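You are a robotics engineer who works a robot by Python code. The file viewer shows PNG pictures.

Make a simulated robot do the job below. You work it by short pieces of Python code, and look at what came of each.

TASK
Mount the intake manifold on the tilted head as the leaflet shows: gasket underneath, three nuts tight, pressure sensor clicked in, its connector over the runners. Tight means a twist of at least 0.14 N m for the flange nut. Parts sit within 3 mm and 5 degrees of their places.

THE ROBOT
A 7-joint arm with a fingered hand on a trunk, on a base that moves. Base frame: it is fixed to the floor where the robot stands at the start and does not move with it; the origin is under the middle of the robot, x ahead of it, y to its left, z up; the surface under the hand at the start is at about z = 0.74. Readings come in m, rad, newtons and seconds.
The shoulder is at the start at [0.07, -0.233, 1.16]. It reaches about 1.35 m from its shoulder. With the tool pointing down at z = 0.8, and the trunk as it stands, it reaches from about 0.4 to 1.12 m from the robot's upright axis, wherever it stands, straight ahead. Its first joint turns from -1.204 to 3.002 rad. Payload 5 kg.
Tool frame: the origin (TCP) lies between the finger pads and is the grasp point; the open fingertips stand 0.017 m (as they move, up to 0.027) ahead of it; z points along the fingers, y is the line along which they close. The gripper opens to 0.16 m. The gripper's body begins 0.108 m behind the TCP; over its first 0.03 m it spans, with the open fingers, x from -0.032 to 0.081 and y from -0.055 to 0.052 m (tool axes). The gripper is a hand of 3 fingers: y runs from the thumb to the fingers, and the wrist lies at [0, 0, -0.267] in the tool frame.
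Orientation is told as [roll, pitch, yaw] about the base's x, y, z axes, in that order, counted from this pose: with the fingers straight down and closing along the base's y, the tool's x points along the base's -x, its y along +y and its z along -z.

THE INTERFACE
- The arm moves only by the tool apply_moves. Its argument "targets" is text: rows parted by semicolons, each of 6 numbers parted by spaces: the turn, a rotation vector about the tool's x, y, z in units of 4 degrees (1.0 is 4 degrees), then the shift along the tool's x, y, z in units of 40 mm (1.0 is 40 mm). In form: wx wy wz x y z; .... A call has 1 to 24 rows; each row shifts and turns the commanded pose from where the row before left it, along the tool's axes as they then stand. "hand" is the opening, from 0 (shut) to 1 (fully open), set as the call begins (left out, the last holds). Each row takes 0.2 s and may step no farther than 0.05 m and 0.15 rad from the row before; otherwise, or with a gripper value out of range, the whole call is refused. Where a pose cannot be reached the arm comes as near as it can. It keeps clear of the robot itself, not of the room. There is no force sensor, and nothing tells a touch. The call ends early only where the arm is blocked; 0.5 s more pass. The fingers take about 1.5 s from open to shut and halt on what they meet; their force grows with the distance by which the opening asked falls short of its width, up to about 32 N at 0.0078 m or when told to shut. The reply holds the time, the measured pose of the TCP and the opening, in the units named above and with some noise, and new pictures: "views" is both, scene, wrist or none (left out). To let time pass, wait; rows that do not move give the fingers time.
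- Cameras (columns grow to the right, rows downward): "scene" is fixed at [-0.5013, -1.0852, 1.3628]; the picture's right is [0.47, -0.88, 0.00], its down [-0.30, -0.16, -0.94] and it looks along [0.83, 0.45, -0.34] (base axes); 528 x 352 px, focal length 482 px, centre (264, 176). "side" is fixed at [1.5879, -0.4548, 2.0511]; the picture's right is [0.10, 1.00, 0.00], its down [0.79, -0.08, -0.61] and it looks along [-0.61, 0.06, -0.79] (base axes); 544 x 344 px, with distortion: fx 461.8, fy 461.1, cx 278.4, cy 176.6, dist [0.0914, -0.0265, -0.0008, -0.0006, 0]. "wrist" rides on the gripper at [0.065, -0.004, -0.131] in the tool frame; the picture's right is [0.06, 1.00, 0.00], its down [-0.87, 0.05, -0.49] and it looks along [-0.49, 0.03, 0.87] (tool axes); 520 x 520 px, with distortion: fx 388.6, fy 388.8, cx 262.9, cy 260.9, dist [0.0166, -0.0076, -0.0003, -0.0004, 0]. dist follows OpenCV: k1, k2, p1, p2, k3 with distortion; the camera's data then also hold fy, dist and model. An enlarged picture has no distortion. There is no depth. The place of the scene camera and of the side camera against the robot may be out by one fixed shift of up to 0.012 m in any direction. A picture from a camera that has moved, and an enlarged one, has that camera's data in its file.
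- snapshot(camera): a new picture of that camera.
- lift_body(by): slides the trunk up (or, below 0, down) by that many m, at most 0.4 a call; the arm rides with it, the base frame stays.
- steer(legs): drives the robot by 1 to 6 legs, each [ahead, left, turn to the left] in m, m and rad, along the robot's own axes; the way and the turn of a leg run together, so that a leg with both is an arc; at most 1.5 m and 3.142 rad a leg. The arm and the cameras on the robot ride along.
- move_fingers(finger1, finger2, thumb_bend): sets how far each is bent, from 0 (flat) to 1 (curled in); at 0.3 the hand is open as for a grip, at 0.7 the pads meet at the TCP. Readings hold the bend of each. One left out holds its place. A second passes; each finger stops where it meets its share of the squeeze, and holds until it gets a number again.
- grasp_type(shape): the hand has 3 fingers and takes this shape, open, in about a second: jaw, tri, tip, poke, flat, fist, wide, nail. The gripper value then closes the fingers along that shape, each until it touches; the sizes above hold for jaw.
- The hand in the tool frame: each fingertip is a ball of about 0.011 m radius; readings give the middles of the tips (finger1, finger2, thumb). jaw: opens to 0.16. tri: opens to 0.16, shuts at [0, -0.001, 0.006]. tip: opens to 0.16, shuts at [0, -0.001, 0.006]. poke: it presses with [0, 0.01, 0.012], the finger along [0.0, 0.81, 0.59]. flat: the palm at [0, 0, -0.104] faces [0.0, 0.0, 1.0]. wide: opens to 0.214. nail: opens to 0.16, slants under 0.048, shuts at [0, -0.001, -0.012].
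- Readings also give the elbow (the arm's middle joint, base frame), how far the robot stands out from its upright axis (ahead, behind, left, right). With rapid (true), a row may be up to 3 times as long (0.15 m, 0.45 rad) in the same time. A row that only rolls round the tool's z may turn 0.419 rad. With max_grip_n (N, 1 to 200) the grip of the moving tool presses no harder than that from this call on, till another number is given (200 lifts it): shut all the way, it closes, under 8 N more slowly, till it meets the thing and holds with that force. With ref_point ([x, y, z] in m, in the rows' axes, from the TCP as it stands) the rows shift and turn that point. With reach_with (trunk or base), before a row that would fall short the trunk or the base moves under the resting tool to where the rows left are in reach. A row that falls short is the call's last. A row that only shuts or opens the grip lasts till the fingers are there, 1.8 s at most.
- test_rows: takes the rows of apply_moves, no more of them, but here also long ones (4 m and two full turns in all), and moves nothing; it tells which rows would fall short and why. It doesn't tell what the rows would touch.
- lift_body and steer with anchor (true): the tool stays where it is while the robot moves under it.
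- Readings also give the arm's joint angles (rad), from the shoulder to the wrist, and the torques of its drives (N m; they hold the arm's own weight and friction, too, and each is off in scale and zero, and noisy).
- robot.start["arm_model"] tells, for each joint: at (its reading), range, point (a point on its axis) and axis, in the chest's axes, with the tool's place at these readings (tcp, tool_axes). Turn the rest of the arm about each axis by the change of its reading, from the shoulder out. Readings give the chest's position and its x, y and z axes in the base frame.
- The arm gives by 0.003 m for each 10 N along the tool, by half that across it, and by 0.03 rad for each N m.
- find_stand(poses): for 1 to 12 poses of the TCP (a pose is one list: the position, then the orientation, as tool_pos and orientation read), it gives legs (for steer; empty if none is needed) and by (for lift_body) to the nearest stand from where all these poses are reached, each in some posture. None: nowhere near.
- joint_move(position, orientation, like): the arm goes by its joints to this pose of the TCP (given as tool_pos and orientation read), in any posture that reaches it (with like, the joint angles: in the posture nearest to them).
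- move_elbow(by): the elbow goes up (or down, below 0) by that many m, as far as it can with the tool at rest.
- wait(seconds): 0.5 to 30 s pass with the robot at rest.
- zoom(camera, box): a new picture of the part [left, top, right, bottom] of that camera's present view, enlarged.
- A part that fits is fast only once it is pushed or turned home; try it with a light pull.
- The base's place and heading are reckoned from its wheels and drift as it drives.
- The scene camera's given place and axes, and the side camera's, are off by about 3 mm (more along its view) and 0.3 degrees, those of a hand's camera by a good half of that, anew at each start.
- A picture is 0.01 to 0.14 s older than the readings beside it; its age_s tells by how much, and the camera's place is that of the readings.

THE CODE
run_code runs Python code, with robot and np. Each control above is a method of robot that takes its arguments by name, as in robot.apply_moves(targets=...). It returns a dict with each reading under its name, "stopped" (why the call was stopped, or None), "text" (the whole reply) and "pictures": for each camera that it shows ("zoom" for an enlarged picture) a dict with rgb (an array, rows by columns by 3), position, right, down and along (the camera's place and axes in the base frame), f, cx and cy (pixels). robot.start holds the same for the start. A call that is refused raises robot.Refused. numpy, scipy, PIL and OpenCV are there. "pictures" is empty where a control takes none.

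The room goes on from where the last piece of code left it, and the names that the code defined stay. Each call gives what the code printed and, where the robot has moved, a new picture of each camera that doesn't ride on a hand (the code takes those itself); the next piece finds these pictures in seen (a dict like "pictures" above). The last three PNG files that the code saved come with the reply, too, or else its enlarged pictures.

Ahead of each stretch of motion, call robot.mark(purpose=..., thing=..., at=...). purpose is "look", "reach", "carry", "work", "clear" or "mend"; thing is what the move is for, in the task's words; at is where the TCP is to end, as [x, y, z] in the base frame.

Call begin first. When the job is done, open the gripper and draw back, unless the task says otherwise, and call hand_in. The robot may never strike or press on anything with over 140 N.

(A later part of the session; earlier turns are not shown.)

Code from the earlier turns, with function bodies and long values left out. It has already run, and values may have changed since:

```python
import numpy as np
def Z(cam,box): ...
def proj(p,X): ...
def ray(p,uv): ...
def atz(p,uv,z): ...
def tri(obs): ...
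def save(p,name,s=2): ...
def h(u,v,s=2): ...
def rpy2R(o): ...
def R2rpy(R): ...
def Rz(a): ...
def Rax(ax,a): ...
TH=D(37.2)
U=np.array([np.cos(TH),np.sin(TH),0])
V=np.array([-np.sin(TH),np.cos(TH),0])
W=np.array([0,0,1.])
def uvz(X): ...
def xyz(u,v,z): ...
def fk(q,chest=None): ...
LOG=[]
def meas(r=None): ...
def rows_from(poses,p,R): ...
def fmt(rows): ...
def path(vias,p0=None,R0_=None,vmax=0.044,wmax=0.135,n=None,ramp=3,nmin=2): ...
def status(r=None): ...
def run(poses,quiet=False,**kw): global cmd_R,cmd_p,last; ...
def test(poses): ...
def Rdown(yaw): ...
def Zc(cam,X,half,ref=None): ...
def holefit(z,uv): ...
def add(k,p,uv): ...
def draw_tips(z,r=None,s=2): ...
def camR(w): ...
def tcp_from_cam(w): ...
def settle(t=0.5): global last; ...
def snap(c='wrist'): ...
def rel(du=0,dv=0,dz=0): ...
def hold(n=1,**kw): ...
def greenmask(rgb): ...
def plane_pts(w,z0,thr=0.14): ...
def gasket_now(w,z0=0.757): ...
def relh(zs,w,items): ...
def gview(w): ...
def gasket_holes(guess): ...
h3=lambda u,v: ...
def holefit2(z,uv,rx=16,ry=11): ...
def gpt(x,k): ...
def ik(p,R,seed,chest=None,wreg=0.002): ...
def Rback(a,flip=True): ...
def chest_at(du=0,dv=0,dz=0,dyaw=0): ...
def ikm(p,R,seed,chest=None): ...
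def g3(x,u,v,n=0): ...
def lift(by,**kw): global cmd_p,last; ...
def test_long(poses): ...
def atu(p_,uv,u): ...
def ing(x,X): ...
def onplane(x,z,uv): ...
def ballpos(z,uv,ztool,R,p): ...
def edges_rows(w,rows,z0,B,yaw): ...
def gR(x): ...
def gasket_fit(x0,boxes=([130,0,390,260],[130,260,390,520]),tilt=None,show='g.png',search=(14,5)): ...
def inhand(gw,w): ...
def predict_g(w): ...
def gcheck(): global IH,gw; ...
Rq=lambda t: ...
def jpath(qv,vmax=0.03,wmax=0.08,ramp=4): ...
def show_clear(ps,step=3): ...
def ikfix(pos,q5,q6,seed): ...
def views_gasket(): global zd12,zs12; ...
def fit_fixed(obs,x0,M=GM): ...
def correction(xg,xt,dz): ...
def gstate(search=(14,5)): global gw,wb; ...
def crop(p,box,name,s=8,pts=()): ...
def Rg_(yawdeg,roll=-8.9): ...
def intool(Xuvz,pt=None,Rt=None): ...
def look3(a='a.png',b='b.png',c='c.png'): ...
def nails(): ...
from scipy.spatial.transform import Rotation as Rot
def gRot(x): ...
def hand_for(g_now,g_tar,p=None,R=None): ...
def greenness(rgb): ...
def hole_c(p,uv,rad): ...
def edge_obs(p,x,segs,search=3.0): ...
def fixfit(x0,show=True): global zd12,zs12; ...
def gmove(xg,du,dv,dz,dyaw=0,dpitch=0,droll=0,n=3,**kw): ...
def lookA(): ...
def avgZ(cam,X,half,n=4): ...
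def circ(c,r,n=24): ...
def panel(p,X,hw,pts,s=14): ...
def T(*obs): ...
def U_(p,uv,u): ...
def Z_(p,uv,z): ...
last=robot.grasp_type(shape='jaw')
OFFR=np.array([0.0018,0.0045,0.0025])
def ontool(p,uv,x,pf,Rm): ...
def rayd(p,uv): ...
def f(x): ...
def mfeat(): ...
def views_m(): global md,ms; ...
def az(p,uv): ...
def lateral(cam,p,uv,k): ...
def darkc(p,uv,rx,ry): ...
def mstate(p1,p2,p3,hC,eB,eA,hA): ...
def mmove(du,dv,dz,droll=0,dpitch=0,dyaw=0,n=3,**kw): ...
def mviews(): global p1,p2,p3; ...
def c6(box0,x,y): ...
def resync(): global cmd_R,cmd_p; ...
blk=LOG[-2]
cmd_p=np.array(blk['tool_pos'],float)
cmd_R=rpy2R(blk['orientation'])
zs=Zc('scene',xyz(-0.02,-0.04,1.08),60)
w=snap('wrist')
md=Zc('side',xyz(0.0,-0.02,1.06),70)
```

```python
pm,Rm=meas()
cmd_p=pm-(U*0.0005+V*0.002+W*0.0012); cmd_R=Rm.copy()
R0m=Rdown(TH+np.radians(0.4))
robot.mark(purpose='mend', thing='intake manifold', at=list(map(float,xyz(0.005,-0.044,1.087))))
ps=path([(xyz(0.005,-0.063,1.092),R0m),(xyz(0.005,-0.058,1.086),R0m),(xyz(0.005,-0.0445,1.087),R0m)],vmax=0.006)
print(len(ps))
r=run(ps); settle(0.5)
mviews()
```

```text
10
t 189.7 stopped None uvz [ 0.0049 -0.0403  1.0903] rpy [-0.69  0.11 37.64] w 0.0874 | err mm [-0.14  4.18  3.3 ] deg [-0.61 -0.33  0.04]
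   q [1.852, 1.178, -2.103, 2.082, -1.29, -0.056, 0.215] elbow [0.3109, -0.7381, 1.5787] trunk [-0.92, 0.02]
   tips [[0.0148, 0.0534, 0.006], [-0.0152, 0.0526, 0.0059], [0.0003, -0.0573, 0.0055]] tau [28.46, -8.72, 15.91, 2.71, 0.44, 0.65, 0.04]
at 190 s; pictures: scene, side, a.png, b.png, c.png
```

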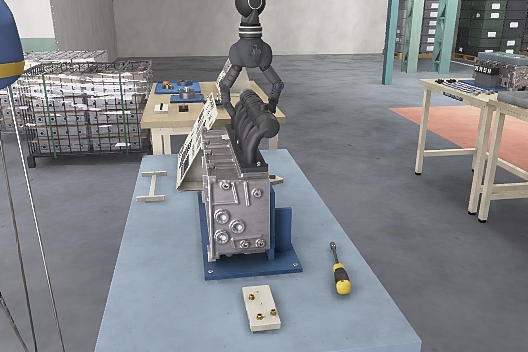

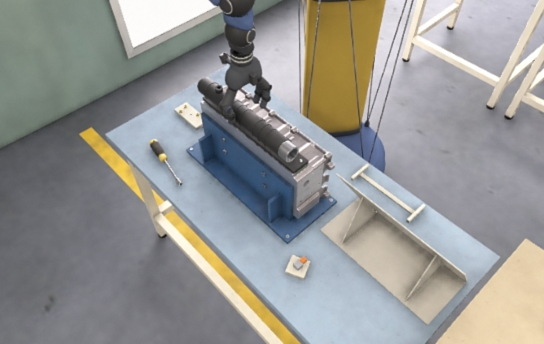

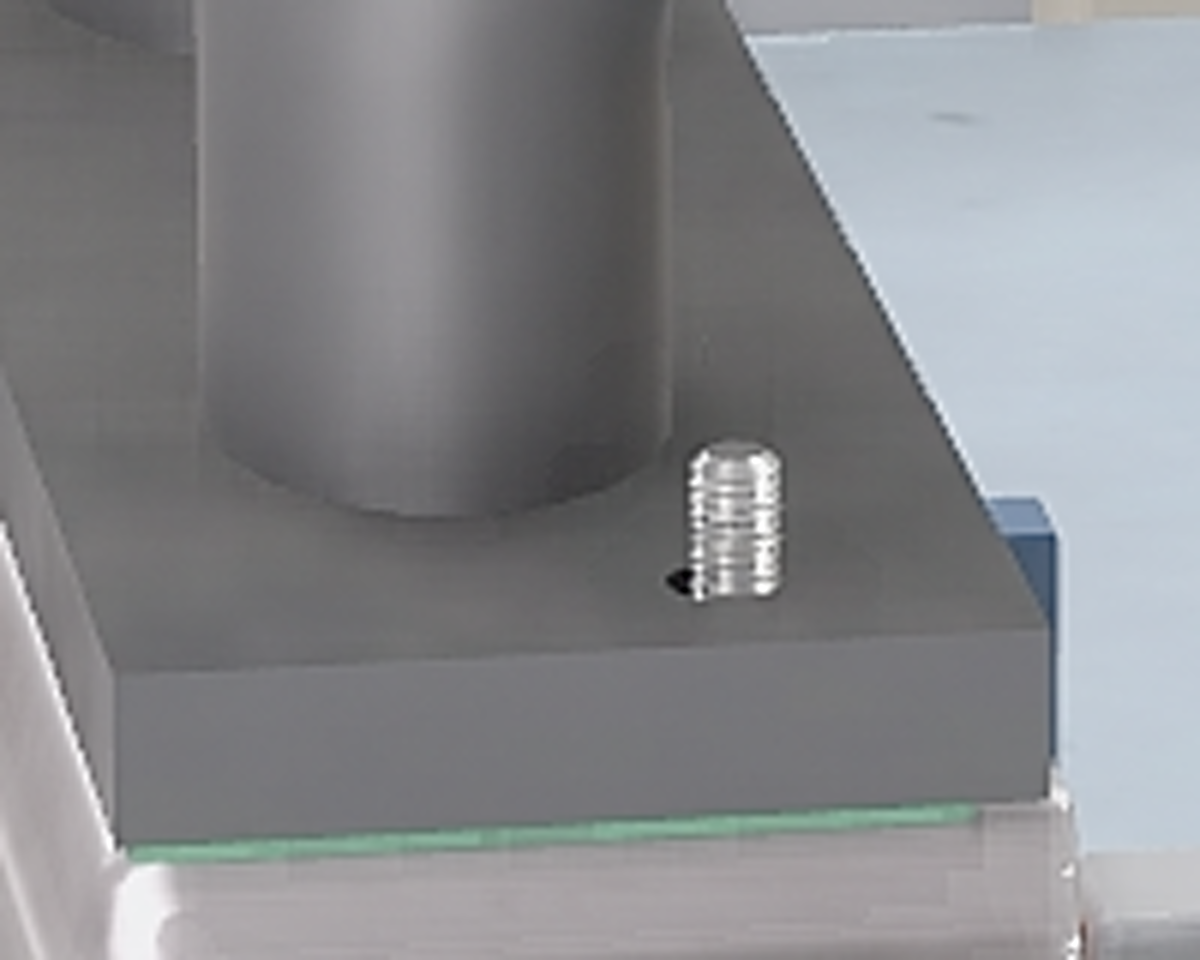

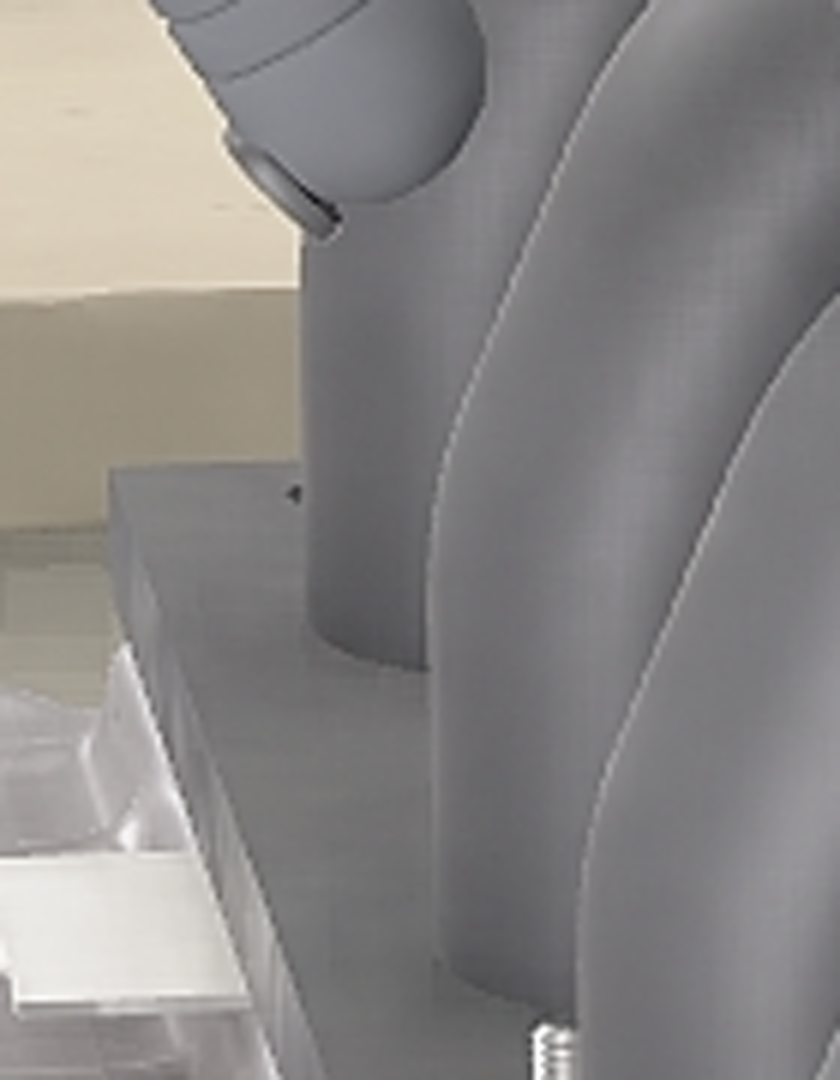

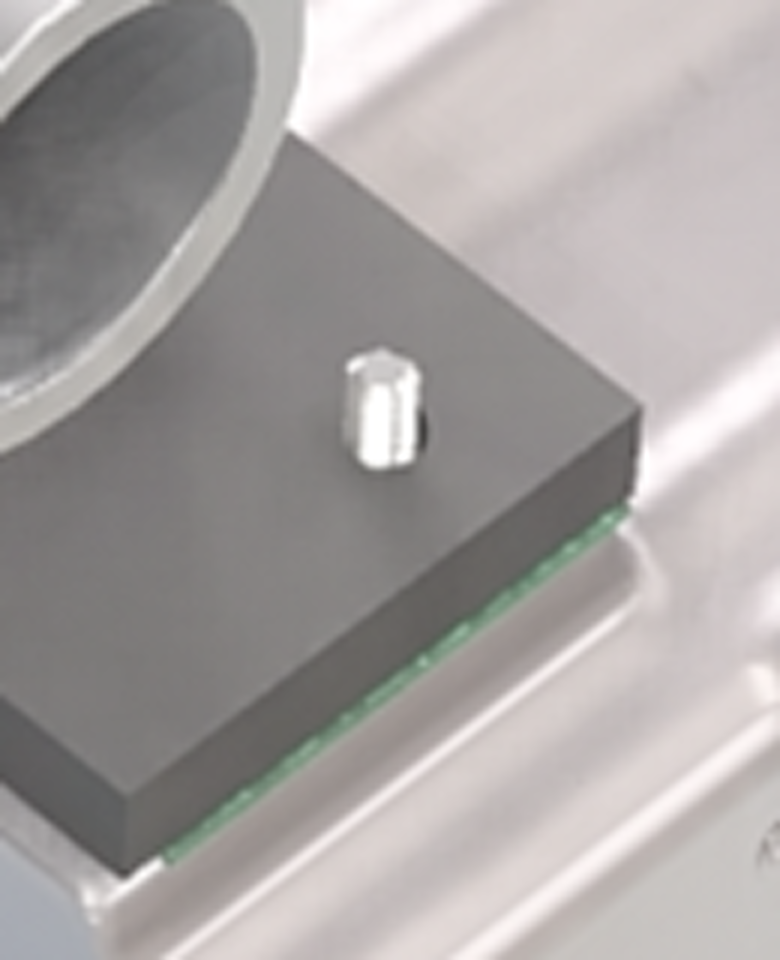

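```python
robot.mark(purpose='clear', thing='intake manifold', at=list(map(float,xyz(0.0,-0.045,1.15))))
ps=path([(xyz(0.005,-0.054,1.094),R0m),(xyz(0.005,-0.054,1.125),R0m),(xyz(0.0,-0.045,1.15),R0m)],vmax=0.02)
r=run(ps); settle(0.5)
mviews()
wm5=snap('wrist'); save(wm5,'b.png',2)
```

```text
t 191.9 stopped None uvz [-0.0007 -0.0414  1.1495] rpy [-0.11  0.17 37.64] w 0.085 | err mm [-0.7   3.63 -0.5 ] deg [-0.2   0.07  0.04]
   q [1.92, 1.206, -2.049, 2.11, -1.382, 0.021, 0.222] elbow [0.2932, -0.7429, 1.5974] trunk [-0.92, 0.02]
   tips [[0.0148, 0.0534, 0.006], [-0.0152, 0.0526, 0.0059], [-0.0003, -0.0554, 0.005]] tau [30.4, -14.04, 16.61, -0.73, 0.24, -0.01, 0.06]
at 192 s; pictures: scene, side, a.png, c.png, b.png
```

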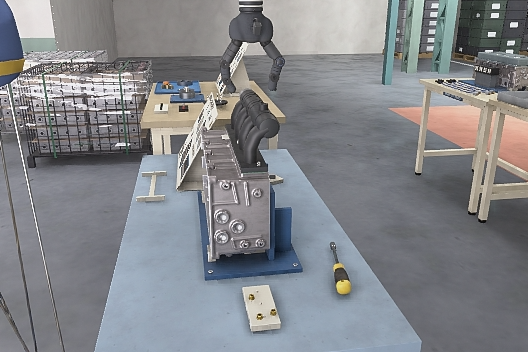

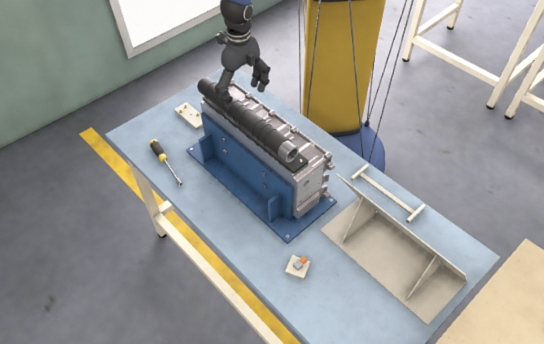

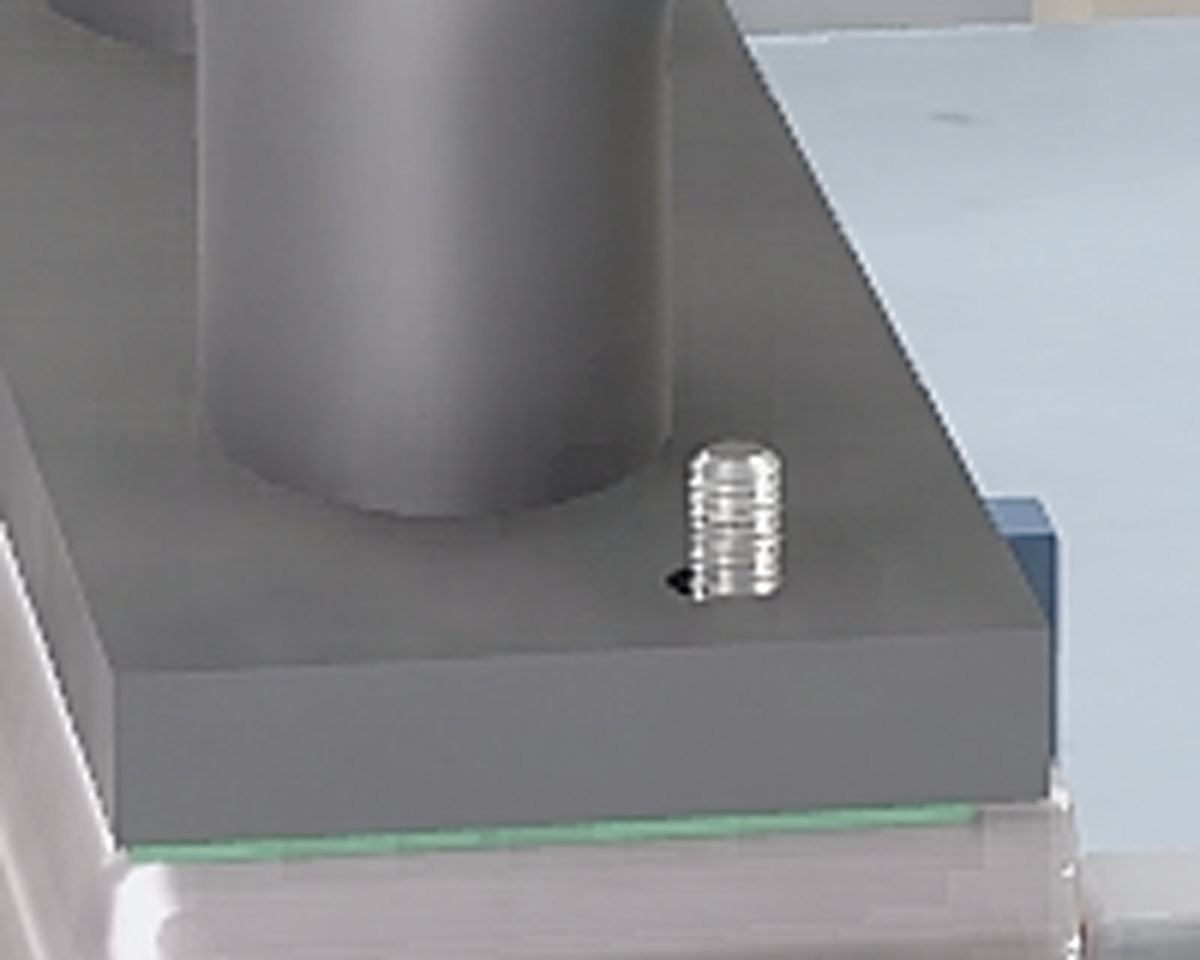

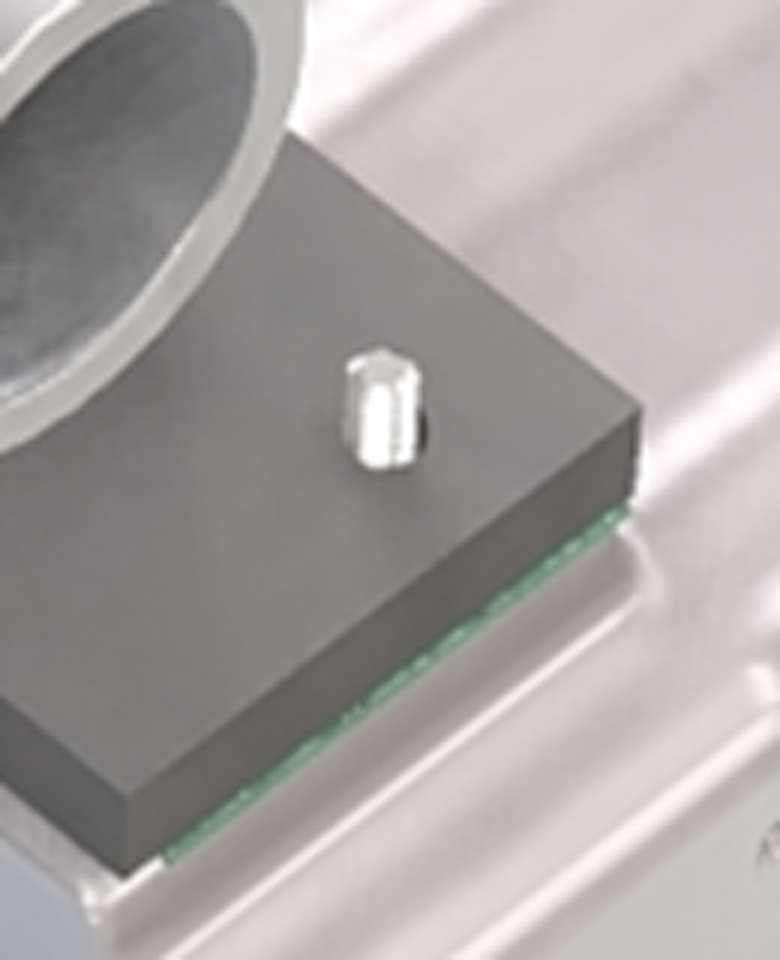

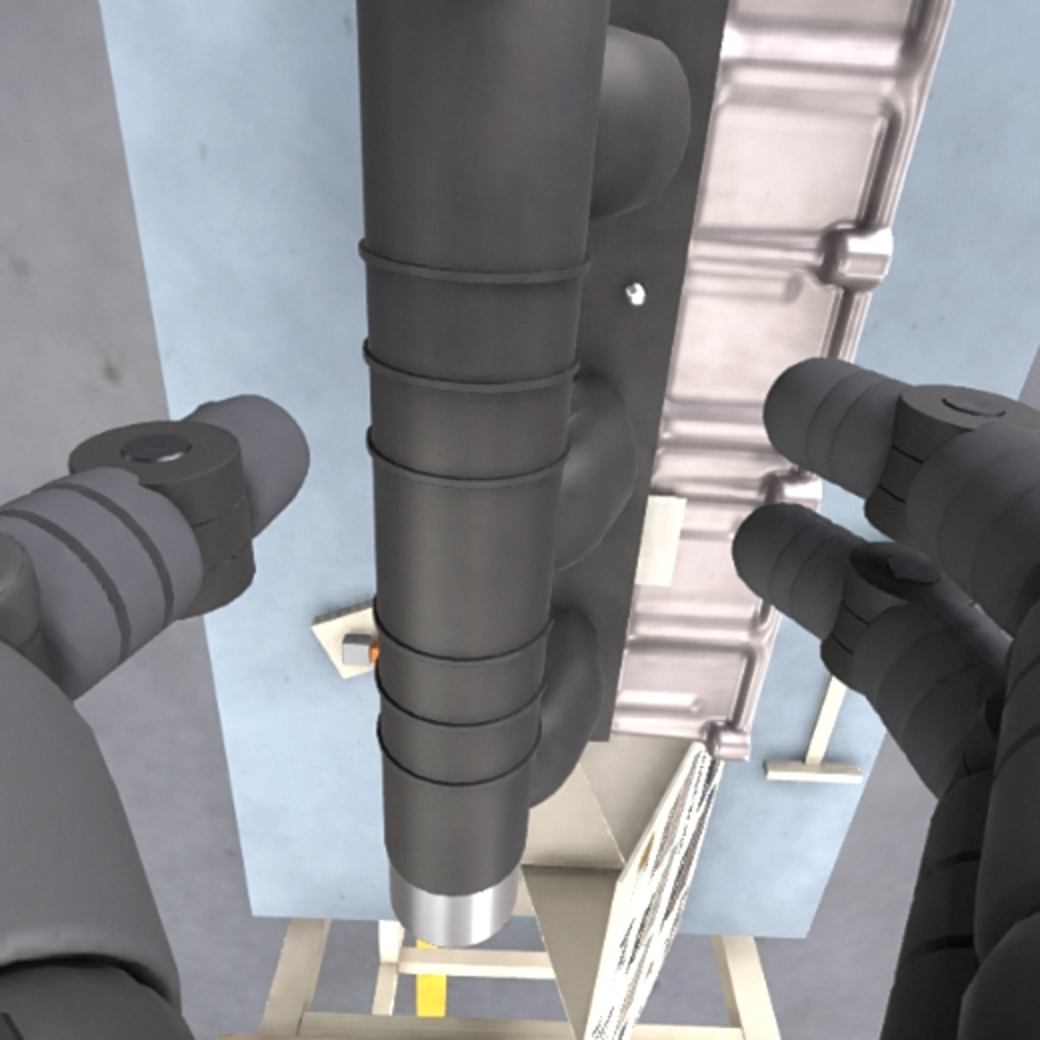

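```python
pf=xyz(0.010,-0.0672,1.1134)+OFFR[0]*U+OFFR[1]*V+OFFR[2]*W; Rq_=rpy2R(np.radians([0.06,-0.34,37.64]))
for nm,uv,x in [('f ball',(820,410),0.015),('f DIP',(750,360),0.026),('f PIP',(686,235),0.027),('f MCP',(730,15),0.015),('t ball',(888,388),0),('t DIP',(947,320),0.012),('t PIP',(1042,214),0.015),('t MCP',(975,10),0)]:
    print(nm,ontool(zs,h3(*uv),x,pf,Rq_))
pm,Rm=meas(); pf=pm+OFFR[0]*U+OFFR[1]*V+OFFR[2]*W
zr=avgZ('scene',xyz(-0.16,-0.03,1.06),44,3); q=dict(zr); q['rgb']=(255*(zr['rgb']/255)**0.6).astype(np.uint8); save(q,'a.png',3)
zt=avgZ('scene',xyz(-0.40,0.0,0.76),30,3); q=dict(zt); q['rgb']=zt['rgb'].astype(np.uint8); save(q,'b.png',3)
zt2=avgZ('side',xyz(-0.40,0.0,0.76),30,3); q=dict(zt2); q['rgb']=zt2['rgb'].astype(np.uint8); save(q,'c.png',3)
for uv in [(640,30),(600,218),(585,372),(560,570),(560,607),(535,805)]: print('runner edge',Z_(wm5,h(*uv),1.02),Z_(wm5,h(*uv),1.04))
print('stud B',Z_(wm5,h(637,296),1.003))
```

```text
f ball [15.  12.1  3.8]
f DIP [ 26.   34.6 -14. ]
f PIP [ 27.   53.2 -51.2]
f MCP [  15.    38.1 -112.1]
t ball [ -0.  -11.    0.8]
t DIP [ 12.  -26.8 -21.5]
t PIP [ 15.  -54.7 -52.8]
t MCP [  -0.   -36.7 -110.6]
runner edge [ -80.4  -13.9 1020. ] [ -79.2  -16.3 1040. ]
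runner edge [ -30.5  -19.4 1020. ] [ -33.1  -21.4 1040. ]
runner edge [  19.3  -18.8 1020. ] [  12.8  -20.8 1040. ]
runner edge [ 100.4  -20.1 1020. ] [  87.7  -22.  1040. ]
runner edge [ 118.2  -18.5 1020. ] [ 104.1  -20.5 1040. ]
runner edge [ 234.   -20.1 1020. ] [ 210.9  -22.  1040. ]
stud B [  -3.8   -1.9 1003. ]
at 192 s; pictures: a.png, b.png, c.png
```

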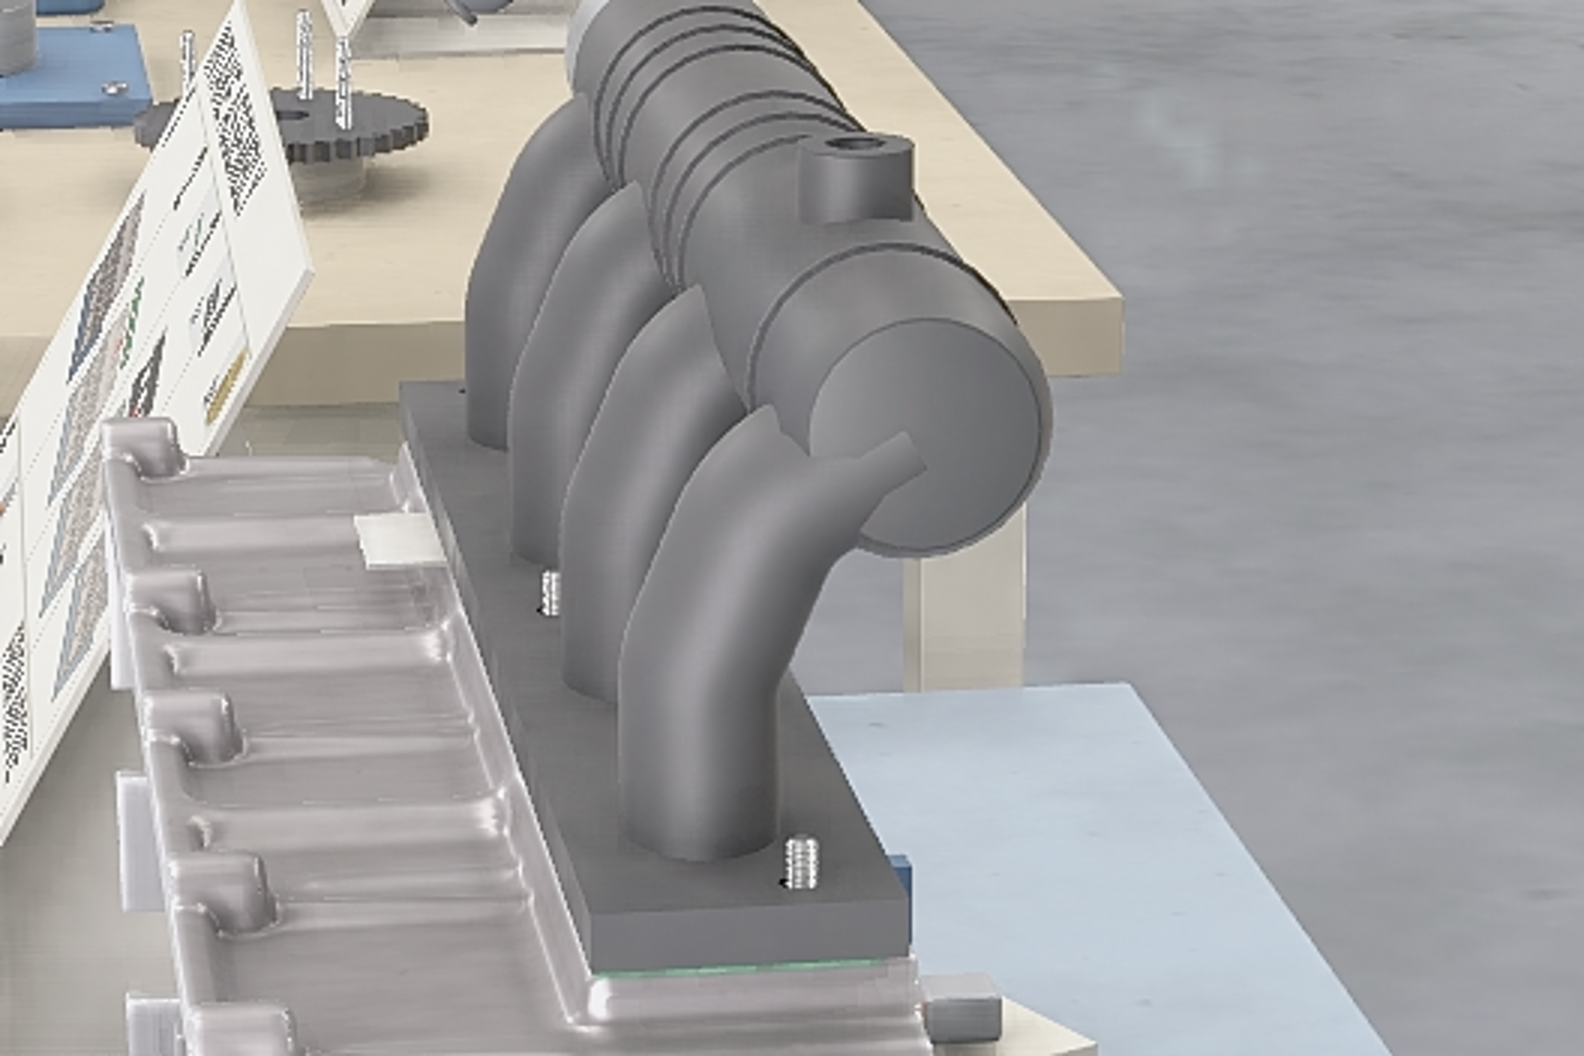

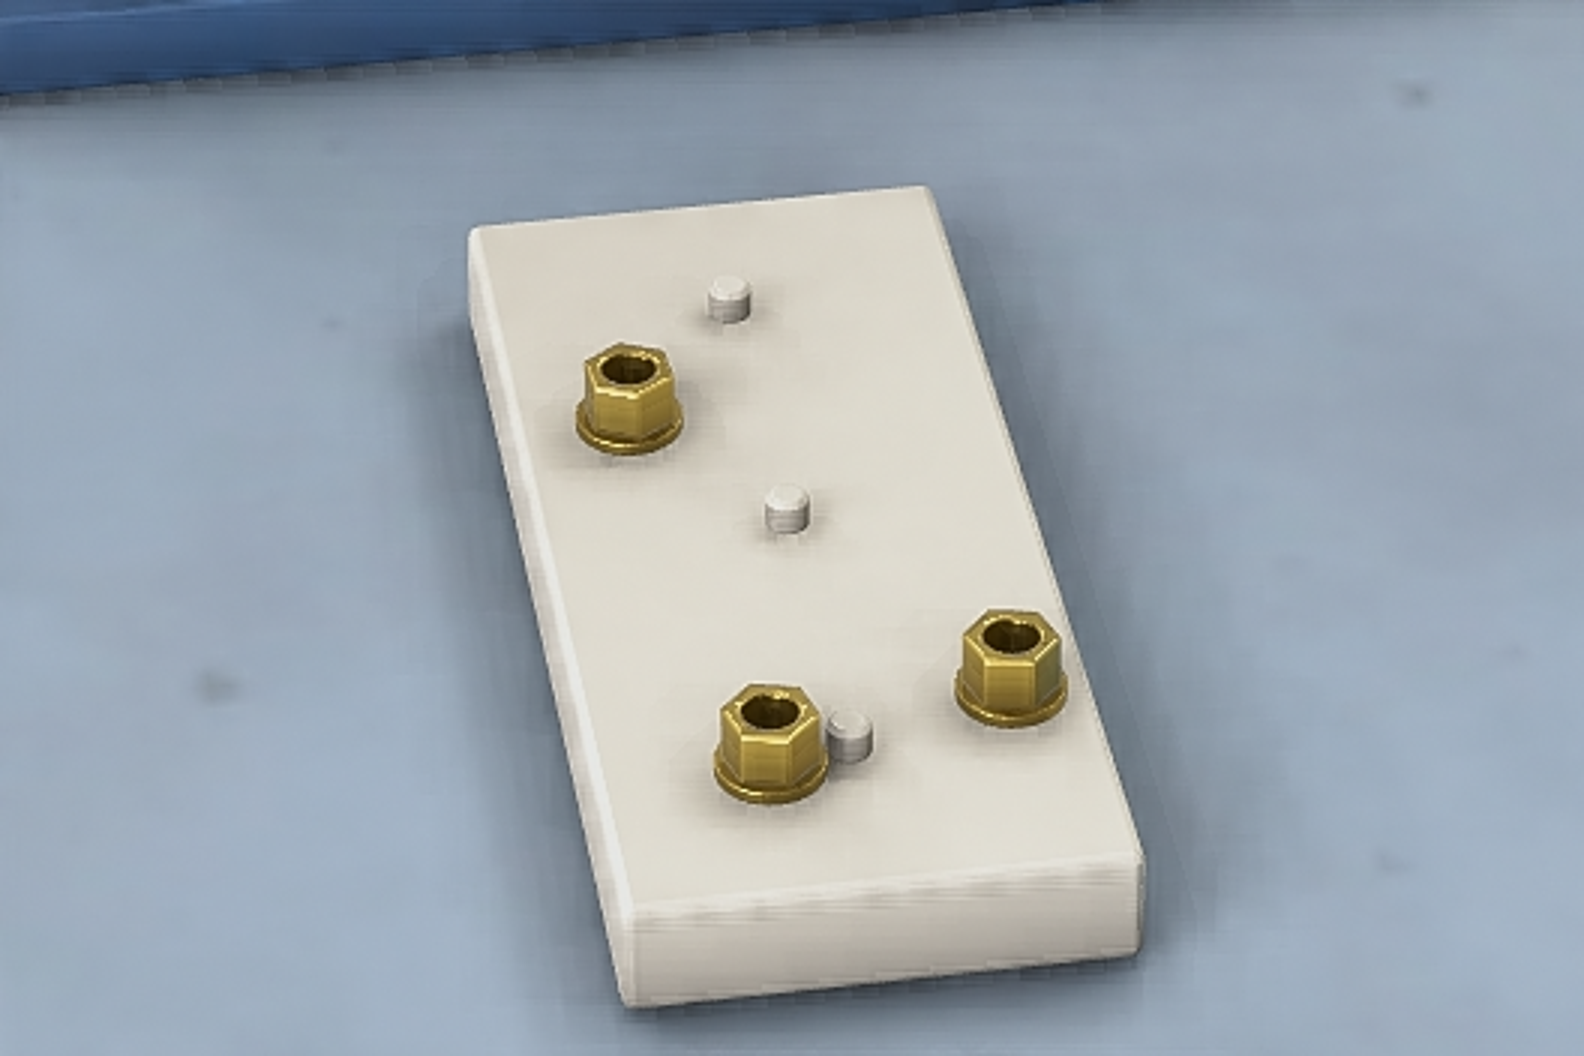

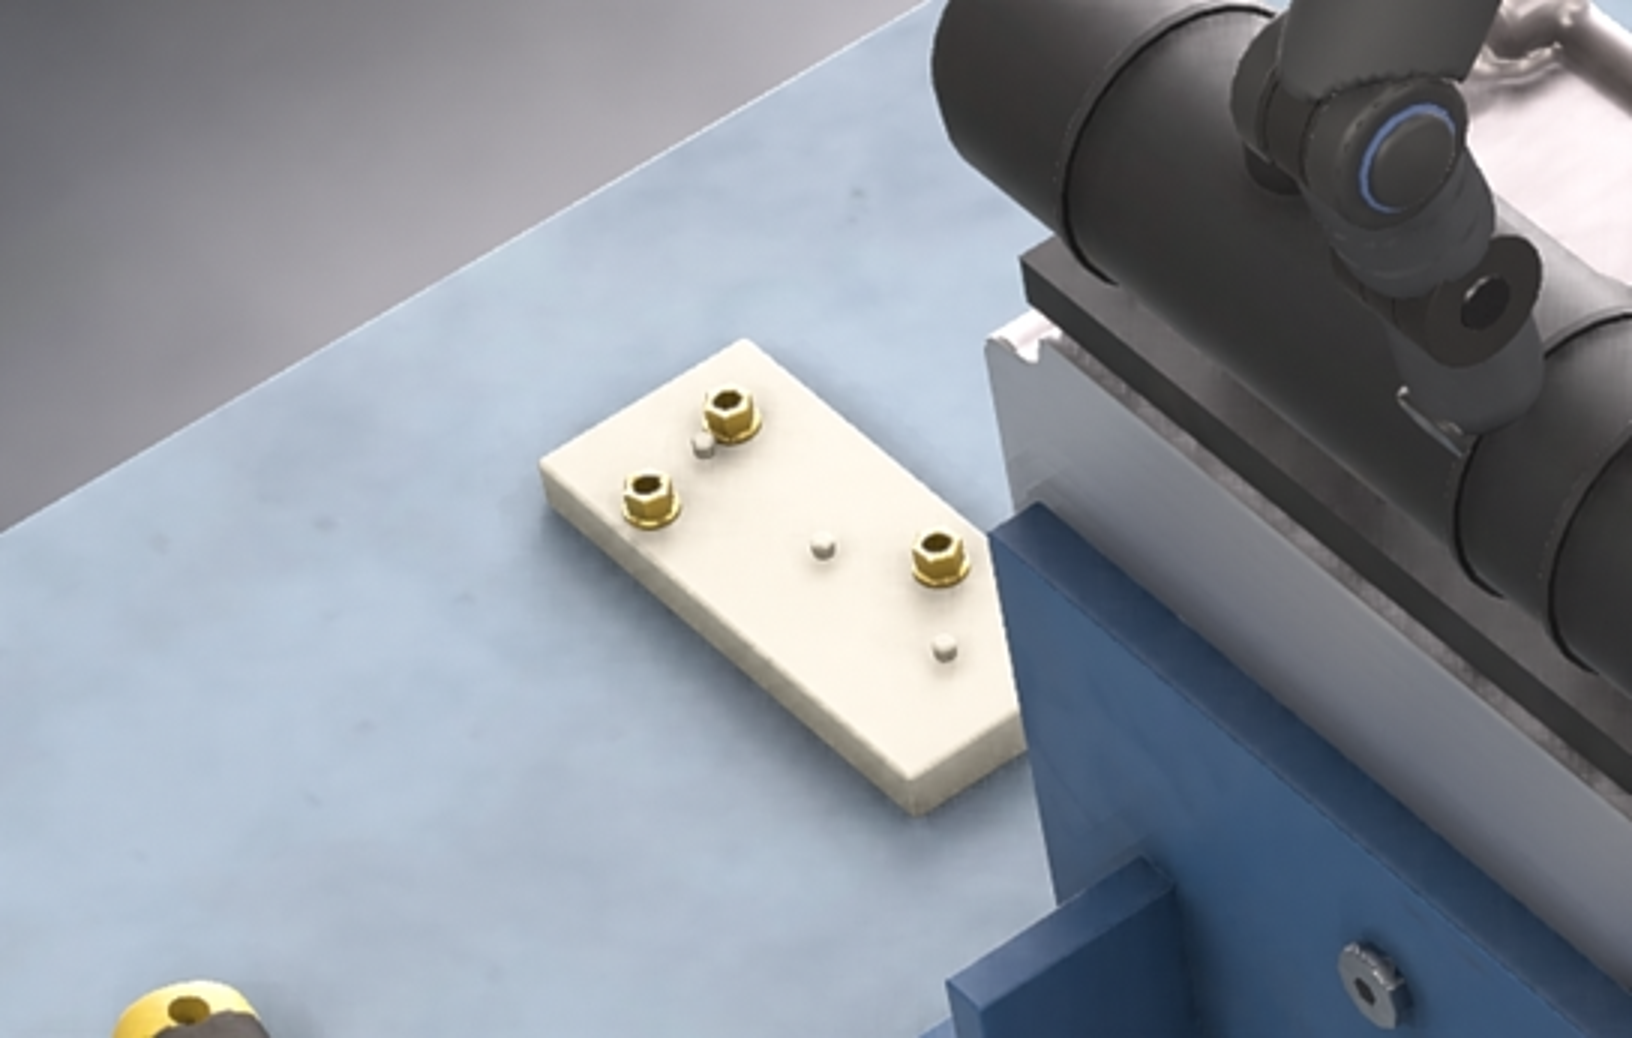

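```python
for uv in [(622,830),(777,830),(620,670),(778,690),(680,515),(830,570),(768,405),(700,860)]: print('runner1',uv,U_(zr,h3(*uv),-0.159))
print('end face',[U_(zr,h3(925,432),u) for u in (-0.17,-0.175,-0.18)],'stud C top',U_(zr,h3(801,838),-0.1971),'base',U_(zr,h3(801,882),-0.1971))
print('runner1 base front',Z_(zr,h3(705,860),0.999), 'flange corner',Z_(zr,h3(590,912),0.999),Z_(zr,h3(908,897),0.999))
# --- models (mm, head frame) ---
def finger_chain(y,thumb):
    # ball y (abs, mm) -> ball, DIP, PIP, MCP as (y,z)
    if thumb: tab=np.array([[11,3.5,26.8,-19.5,54.7,-52.8],[49,5.4,54.4,-19.8,68.2,-60.4],[87.5,6.5,79.8,-17.7,69.4,-58.6]])
    else: tab=np.array([[12.1,5,34.6,-13,53.2,-51.2],[51.2,5.5,66.8,-16.8,71.7,-58.5],[86.5,7,85.1,-19.7,72.6,-59.9]])
    r=[np.interp(y,tab[:,0],tab[:,i]) for i in range(1,6)]
    return [(y,r[0]),(r[1],r[2]),(r[3],r[4]),(37.3,-110)]
def hand_spheres(y1=13.9,y2=13.9,yt=13.9):
    S=[];names=[]
    for nm,x,y,sg,rad in (('f1',15,y1,1,(10.5,11,12.5,13)),('f2',-15,y2,1,(10.5,11,12.5,13)),('th',0,yt,-1,(11.3,12.5,15,15))):
        ch=finger_chain(y,sg<0)
        for i in range(3):
            for t in np.linspace(0,1,6)[:-1]:
                a=np.array(ch[i])*(1-t)+np.array(ch[i+1])*t
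                S.append([x,sg*a[0],a[1],rad[i]*(1-t)+rad[i+1]*t]); names.append(nm+str(i))
    for y in (-30,-10,10,30):
        for x in (-8,8):
            for z in (-131,-148): S.append([x,y,z,26]); names.append('palm')
    S.append([65,-4,-137,22]); names.append('cam'); S.append([-42,0,-125,18]); names.append('box')
    for z in (-180,-205,-235,-267): S.append([0,0,z,40]); names.append('wrist')
    return np.array(S,float),names
RUN_C=np.array([[-12.5,999],[-12.5,1034],[-23,1062],[-35,1077],[-53,1087]],float)
def box_d(P,lo,hi):
    d=np.maximum(np.array(lo)-P,P-np.array(hi)); return np.linalg.norm(np.maximum(d,0),axis=1)+np.minimum(d.max(1),0)
_rp=[]
for i in range(len(RUN_C)-1):
    for t in np.linspace(0,1,8): _rp.append(RUN_C[i]*(1-t)+RUN_C[i+1]*t)
_rp=np.array(_rp)
def env_d(P):
    out={}
    out['flange']=box_d(P,(-208.5,-47,987),(218.5,17.5,999))
    out['head']=np.minimum(box_d(P,(-222,-47,760),(232,97,978)),box_d(P,(-228,78,760),(238,108,990)))
    du=np.maximum(np.maximum(-176-P[:,0],P[:,0]-219),0); dr=np.hypot(P[:,1]+53,P[:,2]-1087)-26.5
    out['plenum']=np.where(du>0,np.hypot(du,np.maximum(dr,0)),dr)
    d2=np.min(np.hypot(P[:,1,None]-_rp[None,:,0],P[:,2,None]-_rp[None,:,1]),1)
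    du=np.min(np.abs(P[:,0,None]-np.array([-159,-53,53,159])[None]),1)
    out['runner']=np.hypot(np.maximum(du-6.5,0),d2)-15.5
    out['boss']=box_d(P,(-104,-65,1110),(-80,-41,1125))
    out['leaflet']=box_d(P,(310,30,740),(730,110,1011))
    out['plate']=box_d(P,(-200,-62,740),(215,-47,935))
    return out
def clearance(p,R,S,names):
    P=p+S[:,:3]@R.T; e=env_d(P); best=(1e9,None,None)
    for k,d in e.items():
        d=d-S[:,3]; i=np.argmin(d)
        if d[i]<best[0]: best=(d[i],k,names[i])
    return best
def pinch_pose(c,phi,lam,side,eps=0,yb=13.9):
    # c: middle between the two ball centres (uvz, mm); phi: azimuth of thumb->finger line; lam: lean about it; side=+1 finger1, -1 finger2
    a=np.array([0,-yb,4.0]); b=np.array([15.*side,yb,5.3]); m=(a+b)/2; e1=(b-a)/np.linalg.norm(b-a)
    e3=np.array([0,0,1.])-e1*e1[2]; e3/=np.linalg.norm(e3); Tt=np.array([e1,np.cross(e3,e1),e3]).T
    ph,la,ep=np.radians([phi,lam,eps])
    w1=np.array([np.cos(ph)*np.cos(ep),np.sin(ph)*np.cos(ep),np.sin(ep)]); w3=np.array([0,0,-1.])+w1*w1[2]; w3/=np.linalg.norm(w3)
    w3=Rot.from_rotvec(w1*la).apply(w3); Tw=np.array([w1,np.cross(w3,w1),w3]).T
    R=Tw@Tt.T; return np.array(c)-R@m,R
STUD={'A':(205.7,0.3),'B':(-0.2,0.5),'C':(-197.1,-26.5)}
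S1,N1=hand_spheres(16.5,16.5,16.5)
for k in 'CAB':
    res=[]
    for side in (1,-1):
        for phi in range(0,360,10):
            for lam in range(-80,81,10):
                p,R=pinch_pose((*STUD[k],1017.5),phi,lam,side)
                cl=clearance(p,R,S1,N1); res.append((round(cl[0],1),side,phi,lam,cl[1],cl[2],np.round(-R[:,2],2).tolist()))
    res.sort(key=lambda r:-r[0]+0.01*abs(r[3]))
    print(k); [print('  ',r) for r in res[:8]]
    globals()['RES'+k]=res
```

```text
runner1 (622, 830) [-159.     4.6  999. ]
runner1 (777, 830) [-159.   -26.7  997.4]
runner1 (620, 670) [-159.     4.5 1032.4]
runner1 (778, 690) [-159.   -27.  1026.8]
runner1 (680, 515) [-159.    -7.8 1063.5]
runner1 (830, 570) [-159.   -37.5 1051.1]
runner1 (768, 405) [-159.   -25.3 1085. ]
runner1 (700, 860) [-159.   -11.   991.9]
end face [array([-170. ,  -54.6, 1081.2]), array([-175. ,  -53.8, 1082.5]), array([-180. ,  -53. , 1083.8])] stud C top [-197.1  -26.  1008.3] base [-197.1  -26.   999.3]
runner1 base front [-180.1   -9.4  999. ] flange corner [-207.6   16.4  999. ] [-208.3  -45.3  999. ]
C
   (np.float64(7.5), 1, 290, 10, 'flange', 'th0', [-0.18, -0.02, 0.98])
   (np.float64(7.3), 1, 290, 0, 'flange', 'th0', [-0.01, 0.04, 1.0])
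   (np.float64(7.0), 1, 280, 10, 'runner', 'th0', [-0.18, 0.01, 0.98])
   (np.float64(6.4), 1, 300, 10, 'flange', 'f20', [-0.17, -0.05, 0.98])
   (np.float64(6.5), -1, 90, -20, 'flange', 'f10', [-0.34, -0.04, 0.94])
   (np.float64(6.0), 1, 280, 0, 'runner', 'th0', [-0.01, 0.04, 1.0])
   (np.float64(5.6), 1, 280, 20, 'flange', 'f20', [-0.34, -0.02, 0.94])
   (np.float64(4.0), -1, 80, -10, 'runner', 'f20', [-0.18, -0.01, 0.98])
A
   (np.float64(7.5), -1, 290, -10, 'flange', 'th0', [0.15, 0.1, 0.98])
   (np.float64(7.5), -1, 300, -10, 'flange', 'th0', [0.13, 0.12, 0.98])
   (np.float64(7.3), -1, 300, 0, 'flange', 'th0', [-0.02, 0.04, 1.0])
   (np.float64(7.1), -1, 310, 0, 'runner', 'th0', [-0.03, 0.03, 1.0])
   (np.float64(6.9), -1, 280, -10, 'plenum', 'f21', [0.16, 0.07, 0.98])
   (np.float64(6.6), -1, 310, -10, 'flange', 'f10', [0.11, 0.14, 0.98])
   (np.float64(6.3), -1, 70, 50, 'flange', 'th0', [0.71, -0.3, 0.64])
   (np.float64(6.4), -1, 150, 70, 'flange', 'th0', [0.51, 0.79, 0.34])
B
   (np.float64(3.0), 1, 0, -80, 'runner', 'f10', [-0.04, 0.98, 0.17])
   (np.float64(2.7), -1, 180, 80, 'runner', 'f20', [0.04, 0.98, 0.17])
   (np.float64(1.6), 1, 0, -70, 'runner', 'f10', [-0.04, 0.94, 0.34])
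   (np.float64(1.5), -1, 170, 60, 'runner', 'th0', [0.19, 0.85, 0.5])
   (np.float64(1.6), -1, 170, 70, 'runner', 'th0', [0.2, 0.92, 0.34])
   (np.float64(1.3), 1, 10, -70, 'runner', 'th0', [-0.2, 0.92, 0.34])
   (np.float64(1.2), 1, 10, -60, 'runner', 'th0', [-0.19, 0.85, 0.5])
   (np.float64(1.3), -1, 180, 70, 'runner', 'f20', [0.04, 0.94, 0.34])
at 192 s; pictures: none, as the robot has not moved
```

```python
NUT={}
for k,a,b in [(1,(629,369),(938,543)),(2,(771,712),(728,402)),(3,(1011,635),(648,485))]:
    X,e=T((zt,h3(*a)),(zt2,h3(*b))); NUT[k]=X; print(k,X,e)
for a,b in [((729,289),(945,644)),((787,497),(823,542)),((850,722),(703,440))]: print('pin',T((zt,h3(*a)),(zt2,h3(*b))))
for a,b in [((625,922),(745,338)),((1143,852),(540,462)),((930,185),(912,780))]: print('tray',T((zt,h3(*a)),(zt2,h3(*b))))
for k,cs in {1:[(586,358),(624,343),(667,351),(673,380),(640,393),(596,389)],2:[(720,715),(748,685),(800,686),(821,709),(794,734),(746,737)],3:[(961,637),(989,609),(1039,611),(1062,635),(1034,659),(985,659)]}.items():
    P_=np.array([Z_(zt,h3(*c),NUT[k][2]/1000) for c in cs]); d=P_[:,:2]-P_[:,:2].mean(0)
    an=np.degrees(np.angle(np.mean(np.exp(6j*np.arctan2(d[:,1],d[:,0]))))/6)
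    print(k,'corner az',round(an,1),'flat normal az',round(an+30,1),'R',np.round(np.hypot(*d.T).mean(),2))
qn=np.array(last['joint angles'])
for k,side,phi in (('C',1,290),('C',-1,90),('A',-1,300),('A',1,120),('A',1,330)):
    p,R=pinch_pose((*STUD[k],1017.5),phi,0,side); Rb=np.array([U,V,W]).T@R
    print(k,side,phi,np.round(np.degrees(R2rpy(Rb))),clearance(p,R,S1,N1))
    for s7 in (-2.5,0,2.5):
        sd=qn.copy(); sd[6]=s7; q,e=ikm(xyz(*(p/1000)),Rb,sd,chest_at())
        if e<1e-3: print('   ',np.round(q,2))
```

```text
1 [-370.6   14.9  764.1] [array([2.6, 0.6]), array([ 1.1, -0.5])]
2 [-440.5    7.4  763.6] [array([3.4, 0.8]), array([ 1.4, -0.6])]
3 [-430.5  -22.2  763.9] [array([2.9, 0.6]), array([ 1.2, -0.5])]
pin (array([-348.1,   -0.7,  759.2]), [array([2.6, 0.6]), array([ 1.2, -0.5])])
pin (array([-393. ,   -1.5,  759.2]), [array([3. , 0.7]), array([ 1.3, -0.6])])
pin (array([-438.1,   -2.2,  759.5]), [array([3.3, 0.7]), array([ 1.4, -0.6])])
tray (array([-463.8,   27.4,  754.6]), [array([3.6, 0.8]), array([ 1.4, -0.7])])
tray (array([-461.5,  -32.1,  755.5]), [array([2.9, 0.5]), array([ 1.2, -0.4])])
tray (array([-322.7,  -30. ,  755.4]), [array([1.4, 0.2]), array([ 0.6, -0.2])])
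1 corner az 1.6 flat normal az 31.6 R 5.72
2 corner az 22.2 flat normal az 52.2 R 5.62
3 corner az 19.4 flat normal az 49.4 R 5.67
C 1 290 [   2.    1. -151.] (np.float64(7.33072194608992), 'flange', 'th0')
    [-0.62  2.17 -0.32  2.25 -0.46 -0.16 -2.94]
    [-0.62  2.17 -0.32  2.25 -0.46 -0.16 -2.94]
C -1 90 [ 2. -1. 66.] (np.float64(-12.363852976077425), 'plenum', 'th2')
    [-0.4   1.79 -0.18  2.18 -0.97 -0.1  -0.55]
    [-0.4   1.79 -0.18  2.18 -0.97 -0.1  -0.55]
    [-0.4   1.79 -0.18  2.18 -0.97 -0.1  -0.55]
A -1 300 [  2.  -1. -84.] (np.float64(7.33072194608992), 'flange', 'th0')
    [ 1.73  0.75 -2.15  1.82 -1.09 -0.04  2.51]
    [ 1.73  0.75 -2.15  1.82 -1.09 -0.04  2.51]
A 1 120 [ 2.  1. 39.] (np.float64(-38.99540927280042), 'plenum', 'th2')
    [ 1.73  0.73 -2.15  1.75 -1.09  0.07  0.31]
    [ 1.73  0.73 -2.15  1.75 -1.09  0.07  0.31]
    [ 1.73  0.73 -2.15  1.75 -1.09  0.07  0.31]
A 1 330 [   2.    1. -111.] (np.float64(-38.00457244161844), 'plenum', 'f22')
    [ 1.68  0.8  -2.07  1.82 -1.12 -0.06  2.93]
    [ 1.68  0.8  -2.07  1.82 -1.12 -0.06  2.93]
at 192 s; pictures: none, as the robot has not moved
```

```python
def chain_check(ps,q=None):
    q=np.array(last['joint angles']) if q is None else q; out=[]
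    for p_,R_ in ps:
        q,e=ik(p_,R_,q); out.append(np.r_[q,e])
    return np.array(out)
Rn0=Rdown(TH+np.radians(-6))
hovN=xyz(-0.440,-0.029,0.80)
vias=[(xyz(-0.08,-0.03,1.165),R0m),(xyz(-0.22,-0.02,1.15),R0m),(xyz(-0.35,-0.025,1.05),Rn0),(xyz(-0.42,-0.029,0.90),Rn0),(hovN,Rn0)]
ps=path(vias,vmax=0.044); print(len(ps)); test(ps)
print(np.round(chain_check(ps)[::3],2))
```

```text
18
would fall short: row 5, 6, 7, 8, 9, 10 (row 5: joint 3, 5 at its end (1 is at the shoulder); short by 0.015 m and 0.0 rad; another posture of the arm reaches the last pose; with reach_with the robot looks for a place from which the rows are in reach)
fingertips at the last pose, as now bent (base frame): [[0.197, -0.678, 0.794], [0.223, -0.662, 0.794], [0.266, -0.763, 0.796]]
[[ 1.92  1.22 -2.05  2.11 -1.39  0.02  0.2   0.  ]
 [ 2.14  1.43 -2.21  2.25 -1.47  0.01  0.13  0.  ]
 [ 2.38  1.55 -2.57  2.25 -1.47 -0.1   0.05  0.07]
 [ 1.49  1.9  -1.8   2.25 -1.31 -0.17 -0.23  0.  ]
 [ 1.44  1.91 -2.06  2.1  -1.01 -0.26 -0.43  0.  ]
 [ 1.4   1.77 -2.33  1.93 -0.67 -0.26 -0.52  0.  ]]
at 192 s; pictures: scene, side
```

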